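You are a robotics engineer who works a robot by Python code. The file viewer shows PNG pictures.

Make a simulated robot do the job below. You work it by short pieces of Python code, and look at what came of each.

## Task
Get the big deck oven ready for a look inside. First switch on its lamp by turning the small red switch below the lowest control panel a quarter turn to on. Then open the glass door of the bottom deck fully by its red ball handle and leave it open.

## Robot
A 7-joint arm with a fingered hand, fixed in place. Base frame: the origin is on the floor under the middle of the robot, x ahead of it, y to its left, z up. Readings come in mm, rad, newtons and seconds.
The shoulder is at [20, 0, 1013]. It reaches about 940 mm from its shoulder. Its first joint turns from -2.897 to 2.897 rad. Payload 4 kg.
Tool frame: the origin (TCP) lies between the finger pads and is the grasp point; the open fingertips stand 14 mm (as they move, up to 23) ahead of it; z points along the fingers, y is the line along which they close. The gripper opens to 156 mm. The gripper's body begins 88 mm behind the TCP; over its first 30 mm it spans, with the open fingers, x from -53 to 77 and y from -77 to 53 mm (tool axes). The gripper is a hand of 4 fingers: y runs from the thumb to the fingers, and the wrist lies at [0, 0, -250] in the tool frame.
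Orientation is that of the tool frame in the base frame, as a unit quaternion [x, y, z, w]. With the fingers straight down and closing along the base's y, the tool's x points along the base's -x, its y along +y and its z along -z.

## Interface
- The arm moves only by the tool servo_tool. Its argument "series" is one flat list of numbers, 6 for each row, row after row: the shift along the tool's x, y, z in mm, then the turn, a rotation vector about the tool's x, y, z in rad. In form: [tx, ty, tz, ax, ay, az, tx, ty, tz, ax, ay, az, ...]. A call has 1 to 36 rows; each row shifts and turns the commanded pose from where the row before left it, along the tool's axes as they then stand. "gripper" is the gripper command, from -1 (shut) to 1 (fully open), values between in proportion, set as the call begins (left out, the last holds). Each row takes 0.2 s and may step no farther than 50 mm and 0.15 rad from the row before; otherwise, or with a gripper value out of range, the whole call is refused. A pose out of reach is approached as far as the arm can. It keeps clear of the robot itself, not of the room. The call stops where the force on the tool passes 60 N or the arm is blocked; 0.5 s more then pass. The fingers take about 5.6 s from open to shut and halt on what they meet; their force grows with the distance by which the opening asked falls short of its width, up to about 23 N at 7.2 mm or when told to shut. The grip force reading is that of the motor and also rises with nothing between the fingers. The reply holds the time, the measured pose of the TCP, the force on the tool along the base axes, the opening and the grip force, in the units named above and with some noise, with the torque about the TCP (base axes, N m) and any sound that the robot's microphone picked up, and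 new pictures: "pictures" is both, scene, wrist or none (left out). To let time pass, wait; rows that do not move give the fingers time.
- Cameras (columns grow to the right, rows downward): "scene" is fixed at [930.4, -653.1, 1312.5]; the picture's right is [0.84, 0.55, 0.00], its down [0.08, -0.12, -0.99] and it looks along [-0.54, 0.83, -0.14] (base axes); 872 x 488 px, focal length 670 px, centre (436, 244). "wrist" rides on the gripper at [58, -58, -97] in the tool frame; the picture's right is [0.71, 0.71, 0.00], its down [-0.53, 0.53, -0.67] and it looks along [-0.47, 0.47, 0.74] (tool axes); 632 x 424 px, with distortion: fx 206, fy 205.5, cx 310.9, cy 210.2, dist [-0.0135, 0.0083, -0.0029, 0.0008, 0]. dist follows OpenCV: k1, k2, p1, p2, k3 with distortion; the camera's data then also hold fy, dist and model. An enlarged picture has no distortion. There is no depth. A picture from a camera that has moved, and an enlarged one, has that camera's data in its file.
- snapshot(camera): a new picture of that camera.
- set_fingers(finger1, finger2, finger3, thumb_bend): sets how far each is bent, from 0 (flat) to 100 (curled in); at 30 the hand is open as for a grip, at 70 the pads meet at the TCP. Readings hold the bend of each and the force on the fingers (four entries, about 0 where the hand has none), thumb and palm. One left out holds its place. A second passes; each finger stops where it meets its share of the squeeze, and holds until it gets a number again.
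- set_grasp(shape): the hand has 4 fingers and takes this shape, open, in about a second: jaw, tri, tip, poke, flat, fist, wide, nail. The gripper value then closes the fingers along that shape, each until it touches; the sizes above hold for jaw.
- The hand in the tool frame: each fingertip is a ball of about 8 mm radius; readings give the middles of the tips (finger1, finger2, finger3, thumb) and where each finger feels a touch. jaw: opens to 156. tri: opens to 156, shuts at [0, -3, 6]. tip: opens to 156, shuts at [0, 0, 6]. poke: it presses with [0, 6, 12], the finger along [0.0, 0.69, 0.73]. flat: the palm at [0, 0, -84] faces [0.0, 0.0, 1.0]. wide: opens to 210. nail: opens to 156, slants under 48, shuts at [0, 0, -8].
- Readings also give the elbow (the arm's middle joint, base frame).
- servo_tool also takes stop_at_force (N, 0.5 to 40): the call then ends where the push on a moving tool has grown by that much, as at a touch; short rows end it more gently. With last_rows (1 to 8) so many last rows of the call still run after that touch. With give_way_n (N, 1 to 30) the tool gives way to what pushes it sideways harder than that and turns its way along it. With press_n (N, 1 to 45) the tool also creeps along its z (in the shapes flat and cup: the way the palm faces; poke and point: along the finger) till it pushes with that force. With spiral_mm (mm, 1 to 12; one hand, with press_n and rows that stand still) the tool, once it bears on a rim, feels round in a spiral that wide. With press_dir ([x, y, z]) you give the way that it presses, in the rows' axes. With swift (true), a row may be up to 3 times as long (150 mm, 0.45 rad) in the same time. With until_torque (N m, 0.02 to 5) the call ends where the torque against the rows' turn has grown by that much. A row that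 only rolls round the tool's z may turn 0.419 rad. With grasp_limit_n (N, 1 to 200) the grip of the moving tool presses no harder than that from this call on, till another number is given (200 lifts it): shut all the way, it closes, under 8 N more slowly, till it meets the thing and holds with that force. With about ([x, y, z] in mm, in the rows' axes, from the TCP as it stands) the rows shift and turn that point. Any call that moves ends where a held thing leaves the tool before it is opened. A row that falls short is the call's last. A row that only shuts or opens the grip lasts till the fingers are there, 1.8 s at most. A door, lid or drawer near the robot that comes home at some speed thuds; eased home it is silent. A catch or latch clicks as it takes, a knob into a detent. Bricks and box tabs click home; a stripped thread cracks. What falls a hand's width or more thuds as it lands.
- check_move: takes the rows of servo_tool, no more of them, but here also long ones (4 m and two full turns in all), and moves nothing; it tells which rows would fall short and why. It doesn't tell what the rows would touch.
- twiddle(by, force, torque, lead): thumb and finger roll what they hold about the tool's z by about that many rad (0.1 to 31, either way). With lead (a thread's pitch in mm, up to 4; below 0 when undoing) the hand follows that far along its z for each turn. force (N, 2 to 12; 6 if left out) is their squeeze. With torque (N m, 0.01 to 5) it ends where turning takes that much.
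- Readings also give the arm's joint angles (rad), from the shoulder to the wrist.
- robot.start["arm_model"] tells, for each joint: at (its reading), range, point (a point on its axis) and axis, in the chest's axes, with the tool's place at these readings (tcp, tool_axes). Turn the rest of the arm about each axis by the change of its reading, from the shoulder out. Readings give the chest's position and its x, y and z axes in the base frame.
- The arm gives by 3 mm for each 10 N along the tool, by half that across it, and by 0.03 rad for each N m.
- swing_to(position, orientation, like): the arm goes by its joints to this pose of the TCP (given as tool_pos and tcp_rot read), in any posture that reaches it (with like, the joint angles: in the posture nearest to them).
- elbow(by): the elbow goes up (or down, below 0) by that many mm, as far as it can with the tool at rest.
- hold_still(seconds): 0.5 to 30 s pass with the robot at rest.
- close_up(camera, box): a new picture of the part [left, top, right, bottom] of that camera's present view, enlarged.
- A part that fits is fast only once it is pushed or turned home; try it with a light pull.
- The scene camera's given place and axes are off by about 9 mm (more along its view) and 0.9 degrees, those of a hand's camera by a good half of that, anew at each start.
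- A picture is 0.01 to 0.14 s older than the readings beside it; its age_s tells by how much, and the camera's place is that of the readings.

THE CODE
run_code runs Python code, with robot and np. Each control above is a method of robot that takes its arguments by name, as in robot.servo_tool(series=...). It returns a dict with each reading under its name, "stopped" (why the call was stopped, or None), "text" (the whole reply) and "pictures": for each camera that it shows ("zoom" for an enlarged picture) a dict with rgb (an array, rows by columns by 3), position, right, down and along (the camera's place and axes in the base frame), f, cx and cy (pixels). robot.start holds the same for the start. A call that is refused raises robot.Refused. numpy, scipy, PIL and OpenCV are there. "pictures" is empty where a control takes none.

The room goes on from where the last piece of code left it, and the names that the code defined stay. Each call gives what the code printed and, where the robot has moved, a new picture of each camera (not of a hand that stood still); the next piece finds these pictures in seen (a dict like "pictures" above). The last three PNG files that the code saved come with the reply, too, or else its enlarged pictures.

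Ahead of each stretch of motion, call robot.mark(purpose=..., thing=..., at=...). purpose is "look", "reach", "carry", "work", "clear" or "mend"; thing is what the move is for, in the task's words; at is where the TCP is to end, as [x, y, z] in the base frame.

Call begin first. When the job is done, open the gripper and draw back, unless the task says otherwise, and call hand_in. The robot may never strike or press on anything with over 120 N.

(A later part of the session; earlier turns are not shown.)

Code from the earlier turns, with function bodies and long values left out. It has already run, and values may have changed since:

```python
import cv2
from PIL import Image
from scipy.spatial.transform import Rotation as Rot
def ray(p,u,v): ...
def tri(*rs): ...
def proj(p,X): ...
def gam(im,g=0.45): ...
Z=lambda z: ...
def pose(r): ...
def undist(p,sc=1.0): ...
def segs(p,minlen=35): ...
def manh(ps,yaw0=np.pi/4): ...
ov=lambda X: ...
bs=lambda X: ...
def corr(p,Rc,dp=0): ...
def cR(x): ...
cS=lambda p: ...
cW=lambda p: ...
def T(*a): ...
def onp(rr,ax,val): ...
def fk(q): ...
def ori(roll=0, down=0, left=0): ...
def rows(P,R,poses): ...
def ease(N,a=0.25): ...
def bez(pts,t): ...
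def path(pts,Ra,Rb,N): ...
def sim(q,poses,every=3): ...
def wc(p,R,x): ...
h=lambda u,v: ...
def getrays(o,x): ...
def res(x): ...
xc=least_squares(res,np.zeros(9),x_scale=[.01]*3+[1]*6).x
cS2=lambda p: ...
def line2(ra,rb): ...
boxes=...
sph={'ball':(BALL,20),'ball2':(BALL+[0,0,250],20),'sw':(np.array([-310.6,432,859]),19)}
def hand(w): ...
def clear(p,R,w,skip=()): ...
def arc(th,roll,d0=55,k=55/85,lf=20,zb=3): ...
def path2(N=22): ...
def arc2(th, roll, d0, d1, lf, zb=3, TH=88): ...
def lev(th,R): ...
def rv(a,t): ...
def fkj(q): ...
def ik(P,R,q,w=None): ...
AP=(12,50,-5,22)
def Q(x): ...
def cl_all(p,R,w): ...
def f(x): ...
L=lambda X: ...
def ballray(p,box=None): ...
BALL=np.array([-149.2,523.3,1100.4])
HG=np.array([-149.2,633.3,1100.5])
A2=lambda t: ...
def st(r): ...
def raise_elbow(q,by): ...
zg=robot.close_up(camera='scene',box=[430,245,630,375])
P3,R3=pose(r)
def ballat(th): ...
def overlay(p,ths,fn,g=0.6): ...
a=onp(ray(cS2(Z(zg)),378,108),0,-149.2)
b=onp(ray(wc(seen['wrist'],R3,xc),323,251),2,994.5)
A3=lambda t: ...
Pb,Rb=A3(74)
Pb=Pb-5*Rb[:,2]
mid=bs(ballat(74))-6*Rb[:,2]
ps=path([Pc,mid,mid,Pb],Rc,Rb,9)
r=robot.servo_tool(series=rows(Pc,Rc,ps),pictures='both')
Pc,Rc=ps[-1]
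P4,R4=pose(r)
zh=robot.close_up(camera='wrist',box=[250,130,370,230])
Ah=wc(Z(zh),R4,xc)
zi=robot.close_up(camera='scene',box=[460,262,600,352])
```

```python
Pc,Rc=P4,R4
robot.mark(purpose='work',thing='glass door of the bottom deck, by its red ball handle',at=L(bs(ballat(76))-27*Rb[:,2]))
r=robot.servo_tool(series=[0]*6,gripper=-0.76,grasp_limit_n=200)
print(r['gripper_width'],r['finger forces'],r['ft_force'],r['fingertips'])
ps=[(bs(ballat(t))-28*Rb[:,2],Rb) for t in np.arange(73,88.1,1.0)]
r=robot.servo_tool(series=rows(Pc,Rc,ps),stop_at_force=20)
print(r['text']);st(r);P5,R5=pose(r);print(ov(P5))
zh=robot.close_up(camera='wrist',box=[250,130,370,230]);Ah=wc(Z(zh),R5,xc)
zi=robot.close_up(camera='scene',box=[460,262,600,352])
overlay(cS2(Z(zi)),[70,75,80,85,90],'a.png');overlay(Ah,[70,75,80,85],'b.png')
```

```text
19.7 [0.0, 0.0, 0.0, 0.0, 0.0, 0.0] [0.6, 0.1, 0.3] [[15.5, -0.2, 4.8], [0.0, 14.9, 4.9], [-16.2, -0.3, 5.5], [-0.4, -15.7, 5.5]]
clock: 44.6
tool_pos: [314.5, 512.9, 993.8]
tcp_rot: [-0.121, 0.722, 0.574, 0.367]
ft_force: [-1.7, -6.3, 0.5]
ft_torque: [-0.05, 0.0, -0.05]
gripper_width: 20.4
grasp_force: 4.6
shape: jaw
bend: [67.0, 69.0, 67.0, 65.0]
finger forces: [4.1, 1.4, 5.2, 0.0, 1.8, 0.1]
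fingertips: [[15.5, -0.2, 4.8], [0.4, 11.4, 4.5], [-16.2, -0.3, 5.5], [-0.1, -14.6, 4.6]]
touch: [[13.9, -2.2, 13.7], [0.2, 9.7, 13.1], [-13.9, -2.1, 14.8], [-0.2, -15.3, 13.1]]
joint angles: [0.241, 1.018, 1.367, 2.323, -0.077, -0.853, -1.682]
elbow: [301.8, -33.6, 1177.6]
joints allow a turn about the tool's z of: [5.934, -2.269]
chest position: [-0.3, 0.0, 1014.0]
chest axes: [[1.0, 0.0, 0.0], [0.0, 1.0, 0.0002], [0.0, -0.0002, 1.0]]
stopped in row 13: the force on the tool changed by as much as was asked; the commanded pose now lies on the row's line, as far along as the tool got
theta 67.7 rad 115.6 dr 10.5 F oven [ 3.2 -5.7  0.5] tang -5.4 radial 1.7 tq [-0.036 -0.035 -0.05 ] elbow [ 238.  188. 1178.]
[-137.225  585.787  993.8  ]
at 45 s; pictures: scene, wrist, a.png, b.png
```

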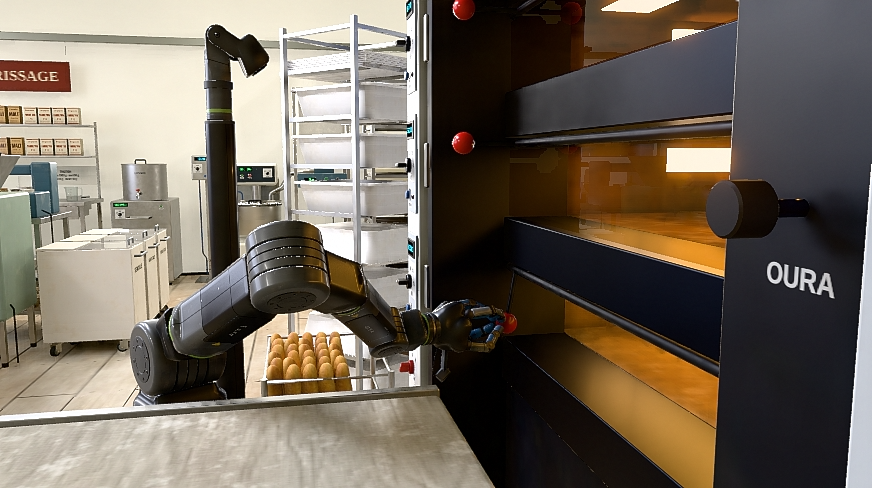

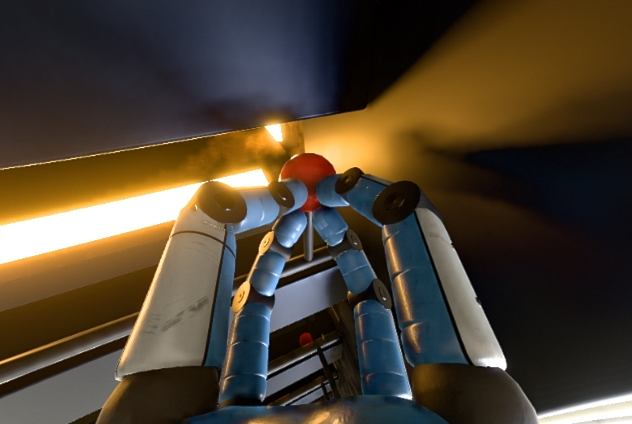

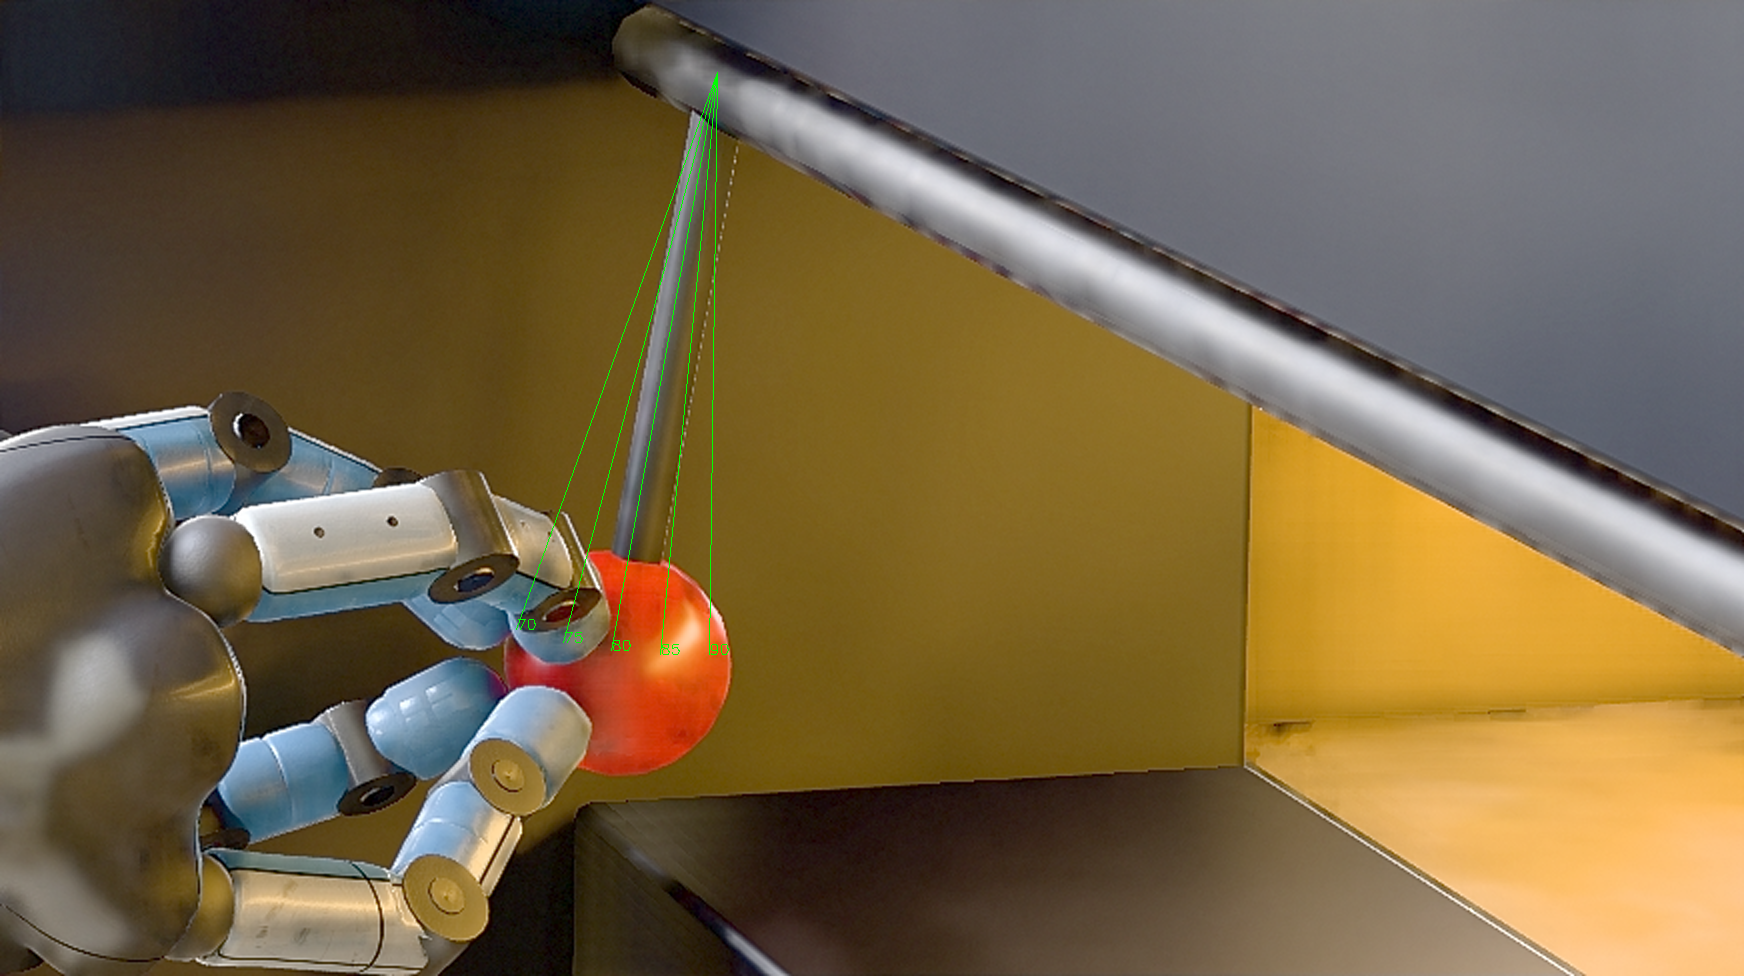

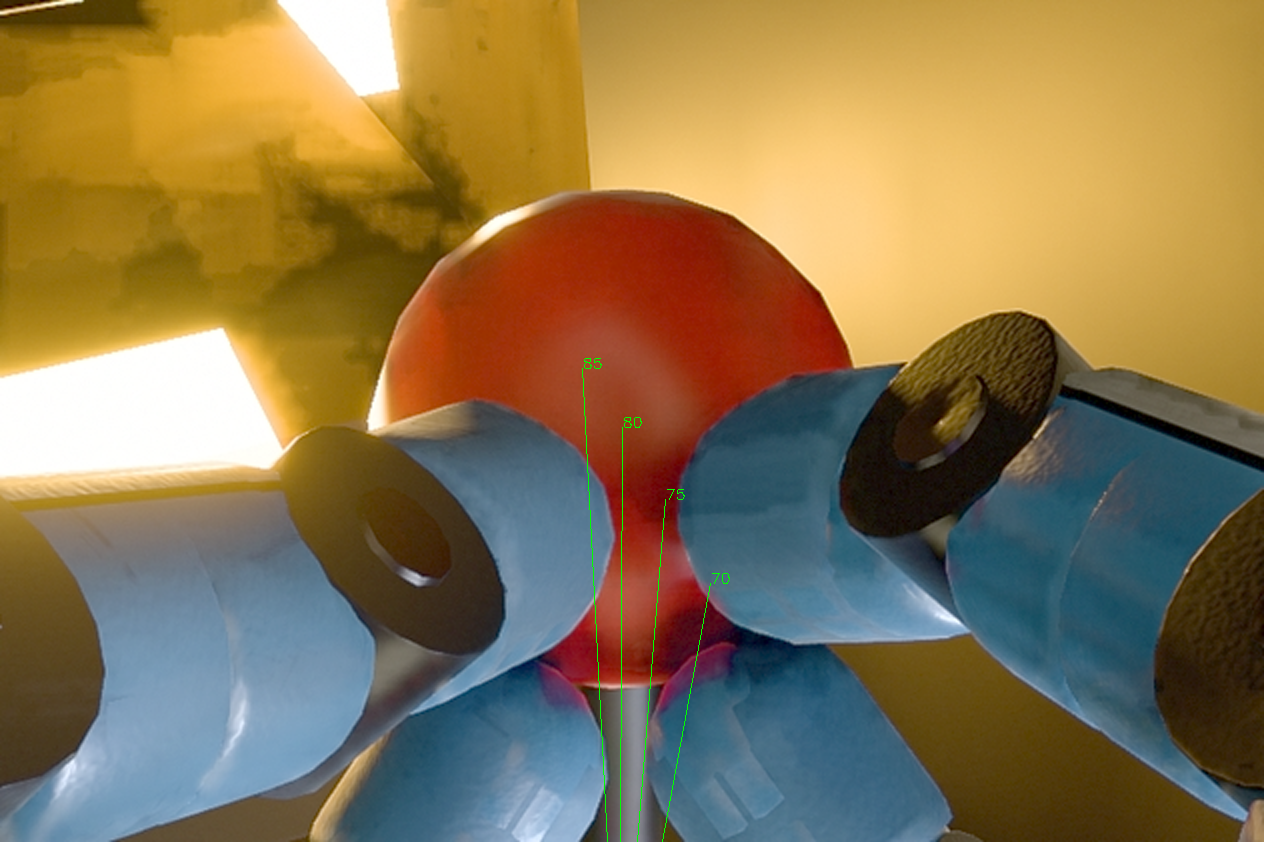

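```python
def hand(w):
    t=w/2+8;k=46+(t-10)*0.36;Ls=[]
    for d in([1,0],[0,1],[-1,0],[0,-1]):
        for rad,z,rr in[(t,6,11),((t*2+k)/3+4,-10,13),(k,-36,15),((k+40)/2,-65,12)]: Ls.append([d[0]*rad,d[1]*rad,z,rr])
    for a in np.arange(8)*np.pi/4: Ls.append([36*np.cos(a),36*np.sin(a),-102,18])
    return np.array(Ls+[[0,0,-140,45],[0,0,-185,45],[0,0,-250,65],[62,-62,-105,28]])
boxes['sill']=([-199,618,0],[900,900,950])
Pc,Rc=P5,R5;Pe=bs([-85,495,1045]);Re=ori(2,30,10)
ps=path([Pc,Pc-55*Rc[:,2],Pe],Rc,Re,12)
for i,(p,R) in enumerate(ps): print(clear(p,R,30+8*i),end='; ')
ce=clear(Pe,Re,156);print(ce)
q=sim(np.array(r['joint angles']),ps)
ck=robot.check_move(series=rows(Pc,Rc,ps))['text'];print(ck)
if ck.startswith('every') and fkj(q)[2][3][2]>1130 and min(ce.values(),default=99)>20:
    robot.mark(purpose='clear',thing='red ball handle of the bottom deck',at=L(Pe))
    r=robot.servo_tool(series=rows(Pc,Rc,ps),gripper=1);print(r['text'])
```

```text
{'sill': 25, 'strip': 27, 'ball': 32}; {'sill': 27, 'strip': 27, 'ball': 28}; {'ball': 23, 'strip': 30, 'sill': 34}; {'ball': 17, 'strip': 33, 'sill': 45}; {'ball': 11, 'strip': 36, 'sill': 57}; {'ball': 7, 'strip': 39}; {'ball': 4, 'strip': 42}; {'ball': 0, 'strip': 45}; {'ball': -5, 'strip': 49}; {'ball': -6, 'strip': 52}; {'ball': -5, 'strip': 53}; {'ball': -9, 'strip': 53}; {'ball': -25, 'strip': 40}
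0 [ 0.25  1.01  1.37  2.33 -0.06 -0.85 -1.68] 0.1 tcp [-136.  584.  994.] elb [ 236.  188. 1182.] wr [ -45.  352. 1014.]
3 [ 0.34  0.86  1.49  2.41  0.19 -0.8  -1.69] 0.0 tcp [-125.  558.  999.] elb [ 224.  153. 1224.] wr [ -46.  326. 1047.]
6 [ 0.57  0.65  1.74  2.46  0.56 -0.64 -1.72] 0.1 tcp [-108.  528. 1015.] elb [ 195.   89. 1277.] wr [ -46.  300. 1098.]
9 [ 0.97  0.5   2.14  2.44  1.09 -0.42 -1.99] 0.1 tcp [ -90.  501. 1038.] elb [ 155.   18. 1310.] wr [ -43.  284. 1154.]
11 [ 1.07  0.49  2.23  2.43  1.29 -0.39 -2.15] 0.0 tcp [ -85.  495. 1045.] elb [ 149.    4. 1312.] wr [ -42.  282. 1168.]
every row is in reach
fingertips at the last pose, as now bent (base frame): [[277.0, 421.0, 1034.0], [287.0, 425.0, 1051.0], [304.0, 415.0, 1051.0], [295.0, 407.0, 1033.0]]
at 45 s; pictures: scene, wrist
```

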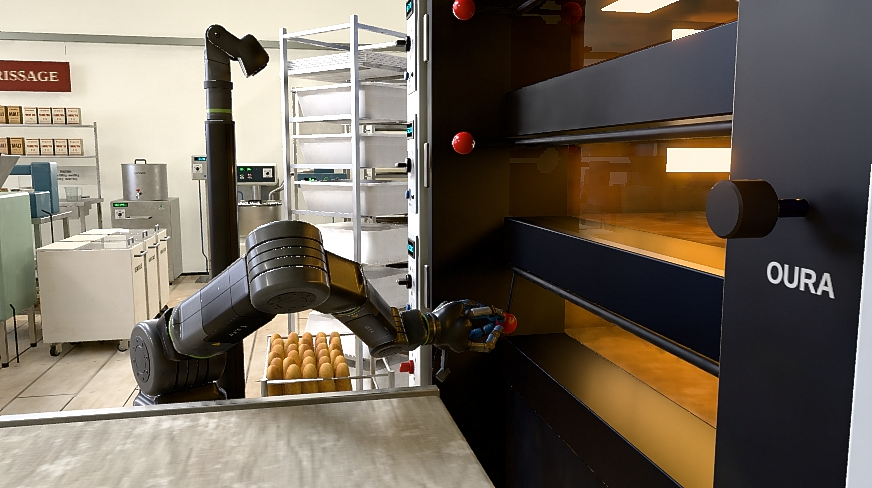

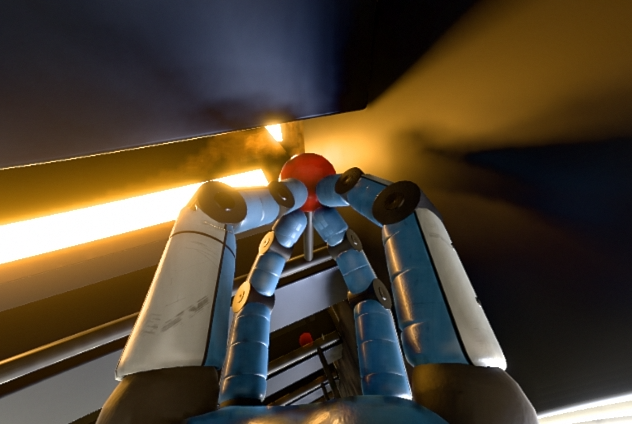

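```python
sph['ball']=(ballat(80.3),21)
print([clear(p,R,30+8*i).get('ball') for i,(p,R) in enumerate(ps)],clear(Pe,Re,156))
robot.mark(purpose='clear',thing='red ball handle of the bottom deck',at=L(Pe))
r=robot.servo_tool(series=rows(Pc,Rc,ps),gripper=1);print(r['text'])
```

```text
[3, 10, 19, 30, 41, 53, None, None, None, None, None, None] {'strip': 40}
clock: 47.3
tool_pos: [288.6, 413.9, 1044.1]
tcp_rot: [-0.035, 0.861, 0.415, 0.29]
ft_force: [0.1, -0.6, -0.9]
ft_torque: [-0.02, -0.01, -0.01]
gripper_width: 155.3
grasp_force: 0.1
shape: jaw
bend: [30.0, 30.0, 30.0, 29.0]
finger forces: [0.1, 0.0, 0.0, 0.1, 0.0, 0.0]
fingertips: [[85.9, 0.2, 6.4], [-0.6, 85.6, 7.0], [-85.5, 0.6, 5.7], [-0.2, -86.0, 6.2]]
joint angles: [1.089, 0.468, 2.238, 2.421, 1.251, -0.361, -2.115]
elbow: [104.1, -95.8, 1314.4]
joints allow a turn about the tool's z of: [5.934, -1.222]
chest position: [-0.3, 0.2, 1014.0]
chest axes: [[1.0, 0.0, 0.0], [0.0, 1.0, 0.0], [0.0, 0.0, 1.0]]
at 47 s; pictures: scene, wrist
```

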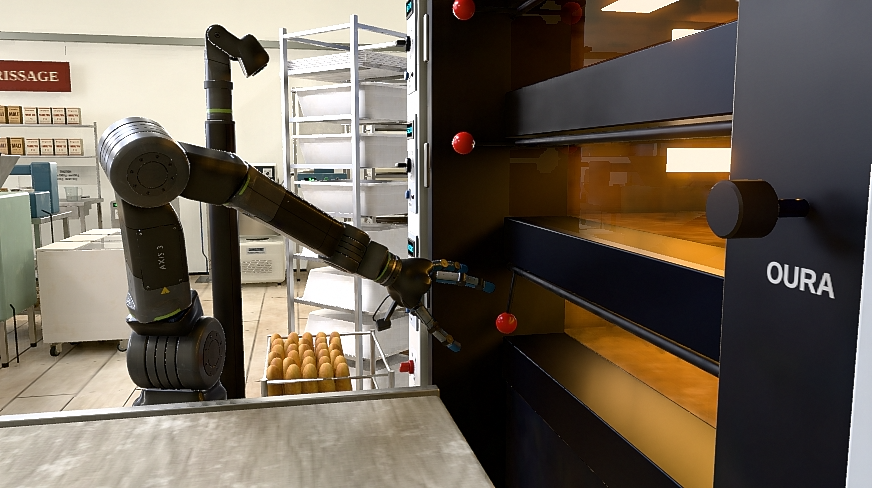

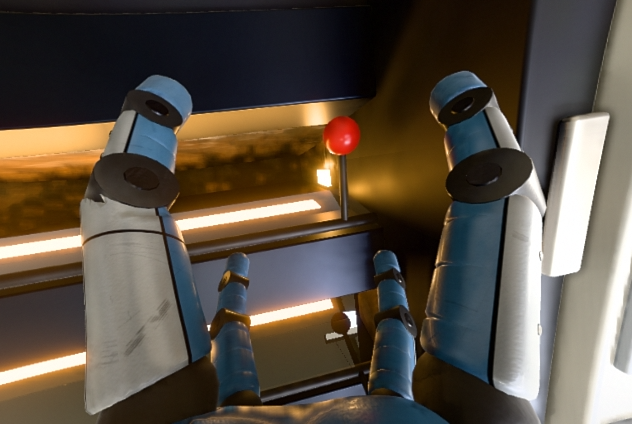

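```python
zi=robot.close_up(camera='scene',box=[460,262,600,352]);overlay(cS2(Z(zi)),[75,80,85],'a.png')
Image.fromarray(Z(robot.close_up(camera='scene',box=[340,230,480,390]))['rgb']).save('b.png')
Image.fromarray(robot.snapshot(camera='scene')['pictures']['scene']['rgb']).save('c.png')
```

```text
at 47 s; pictures: a.png, b.png, c.png
```

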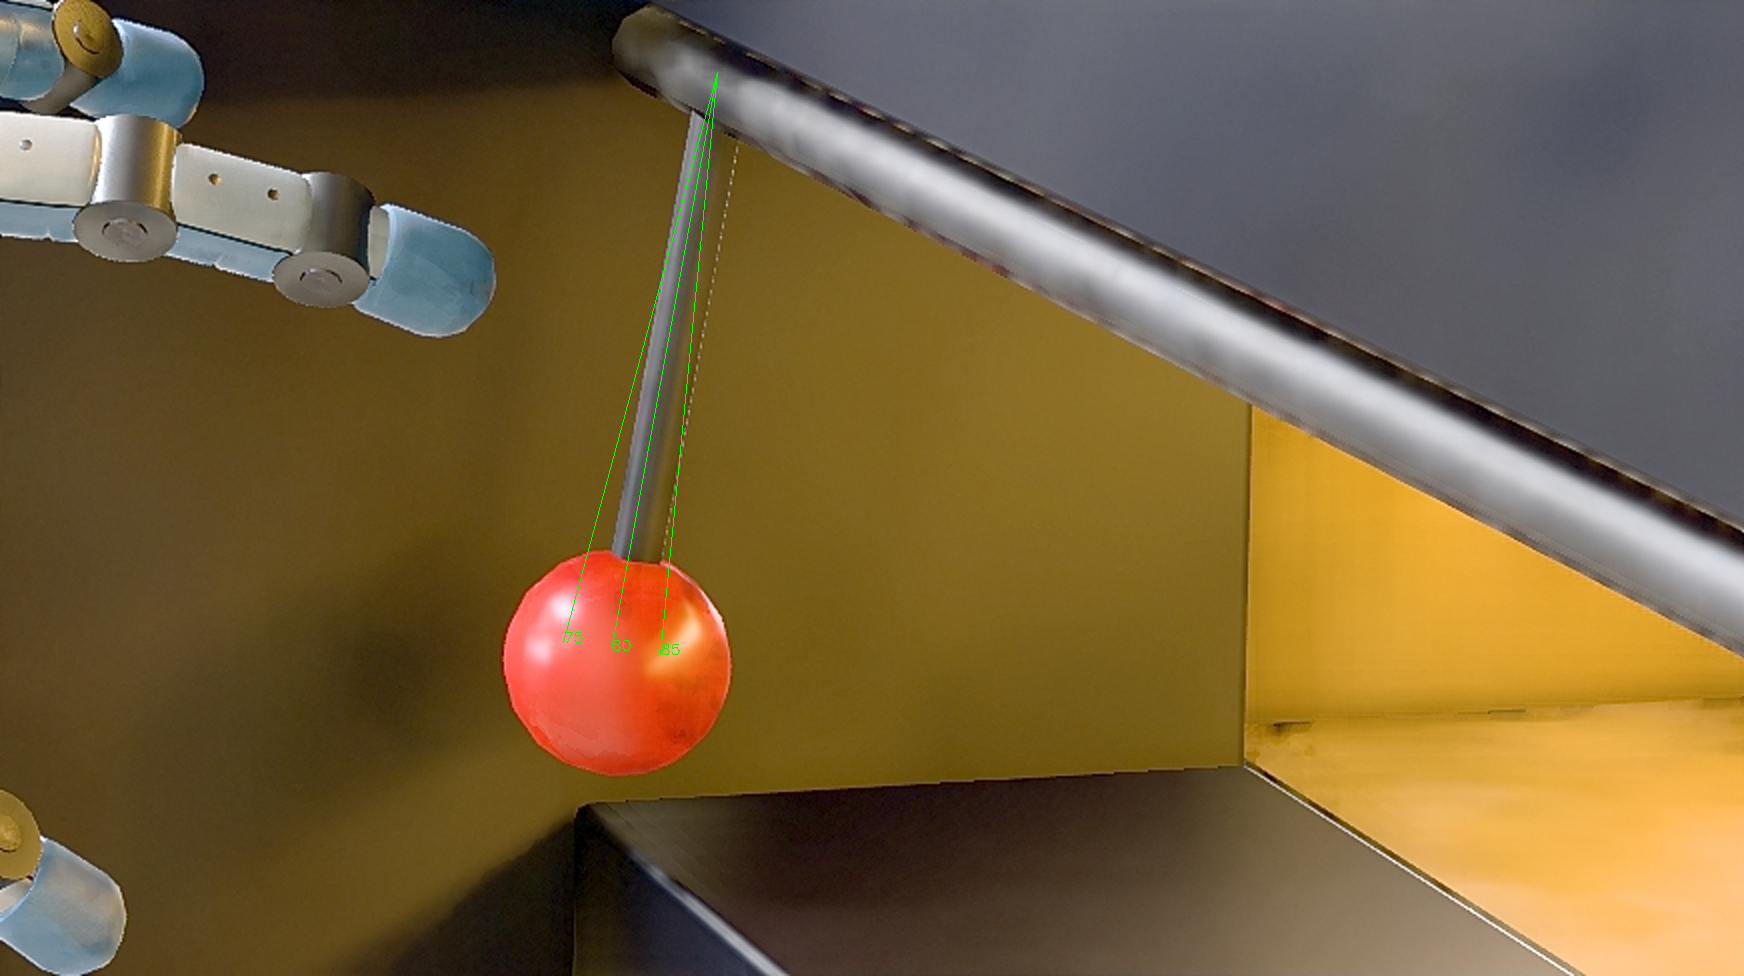

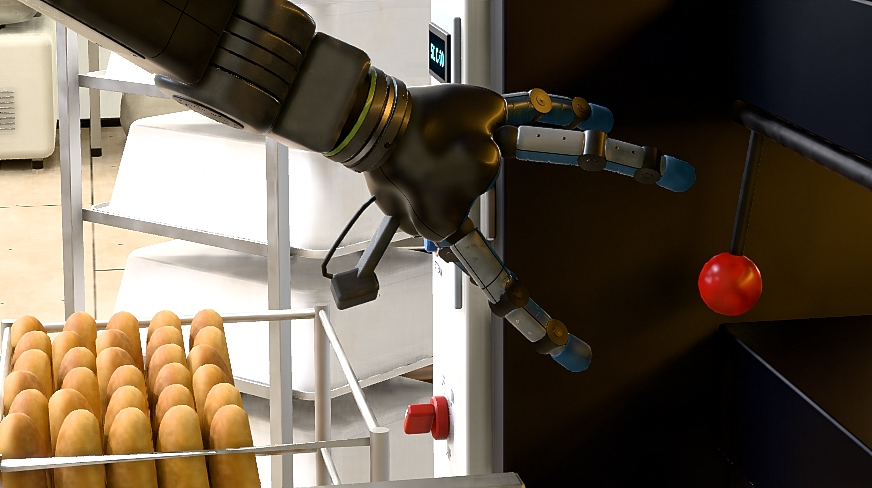

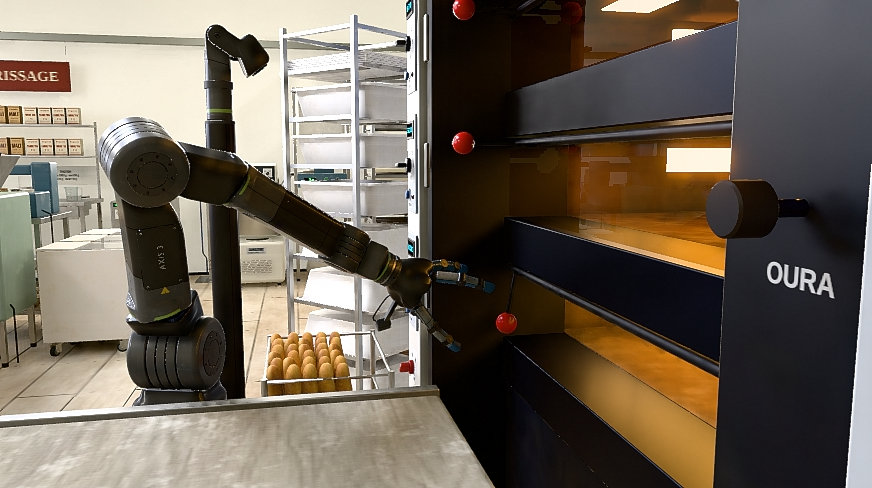

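Request:
hand_in()

```text
Handed in.
```

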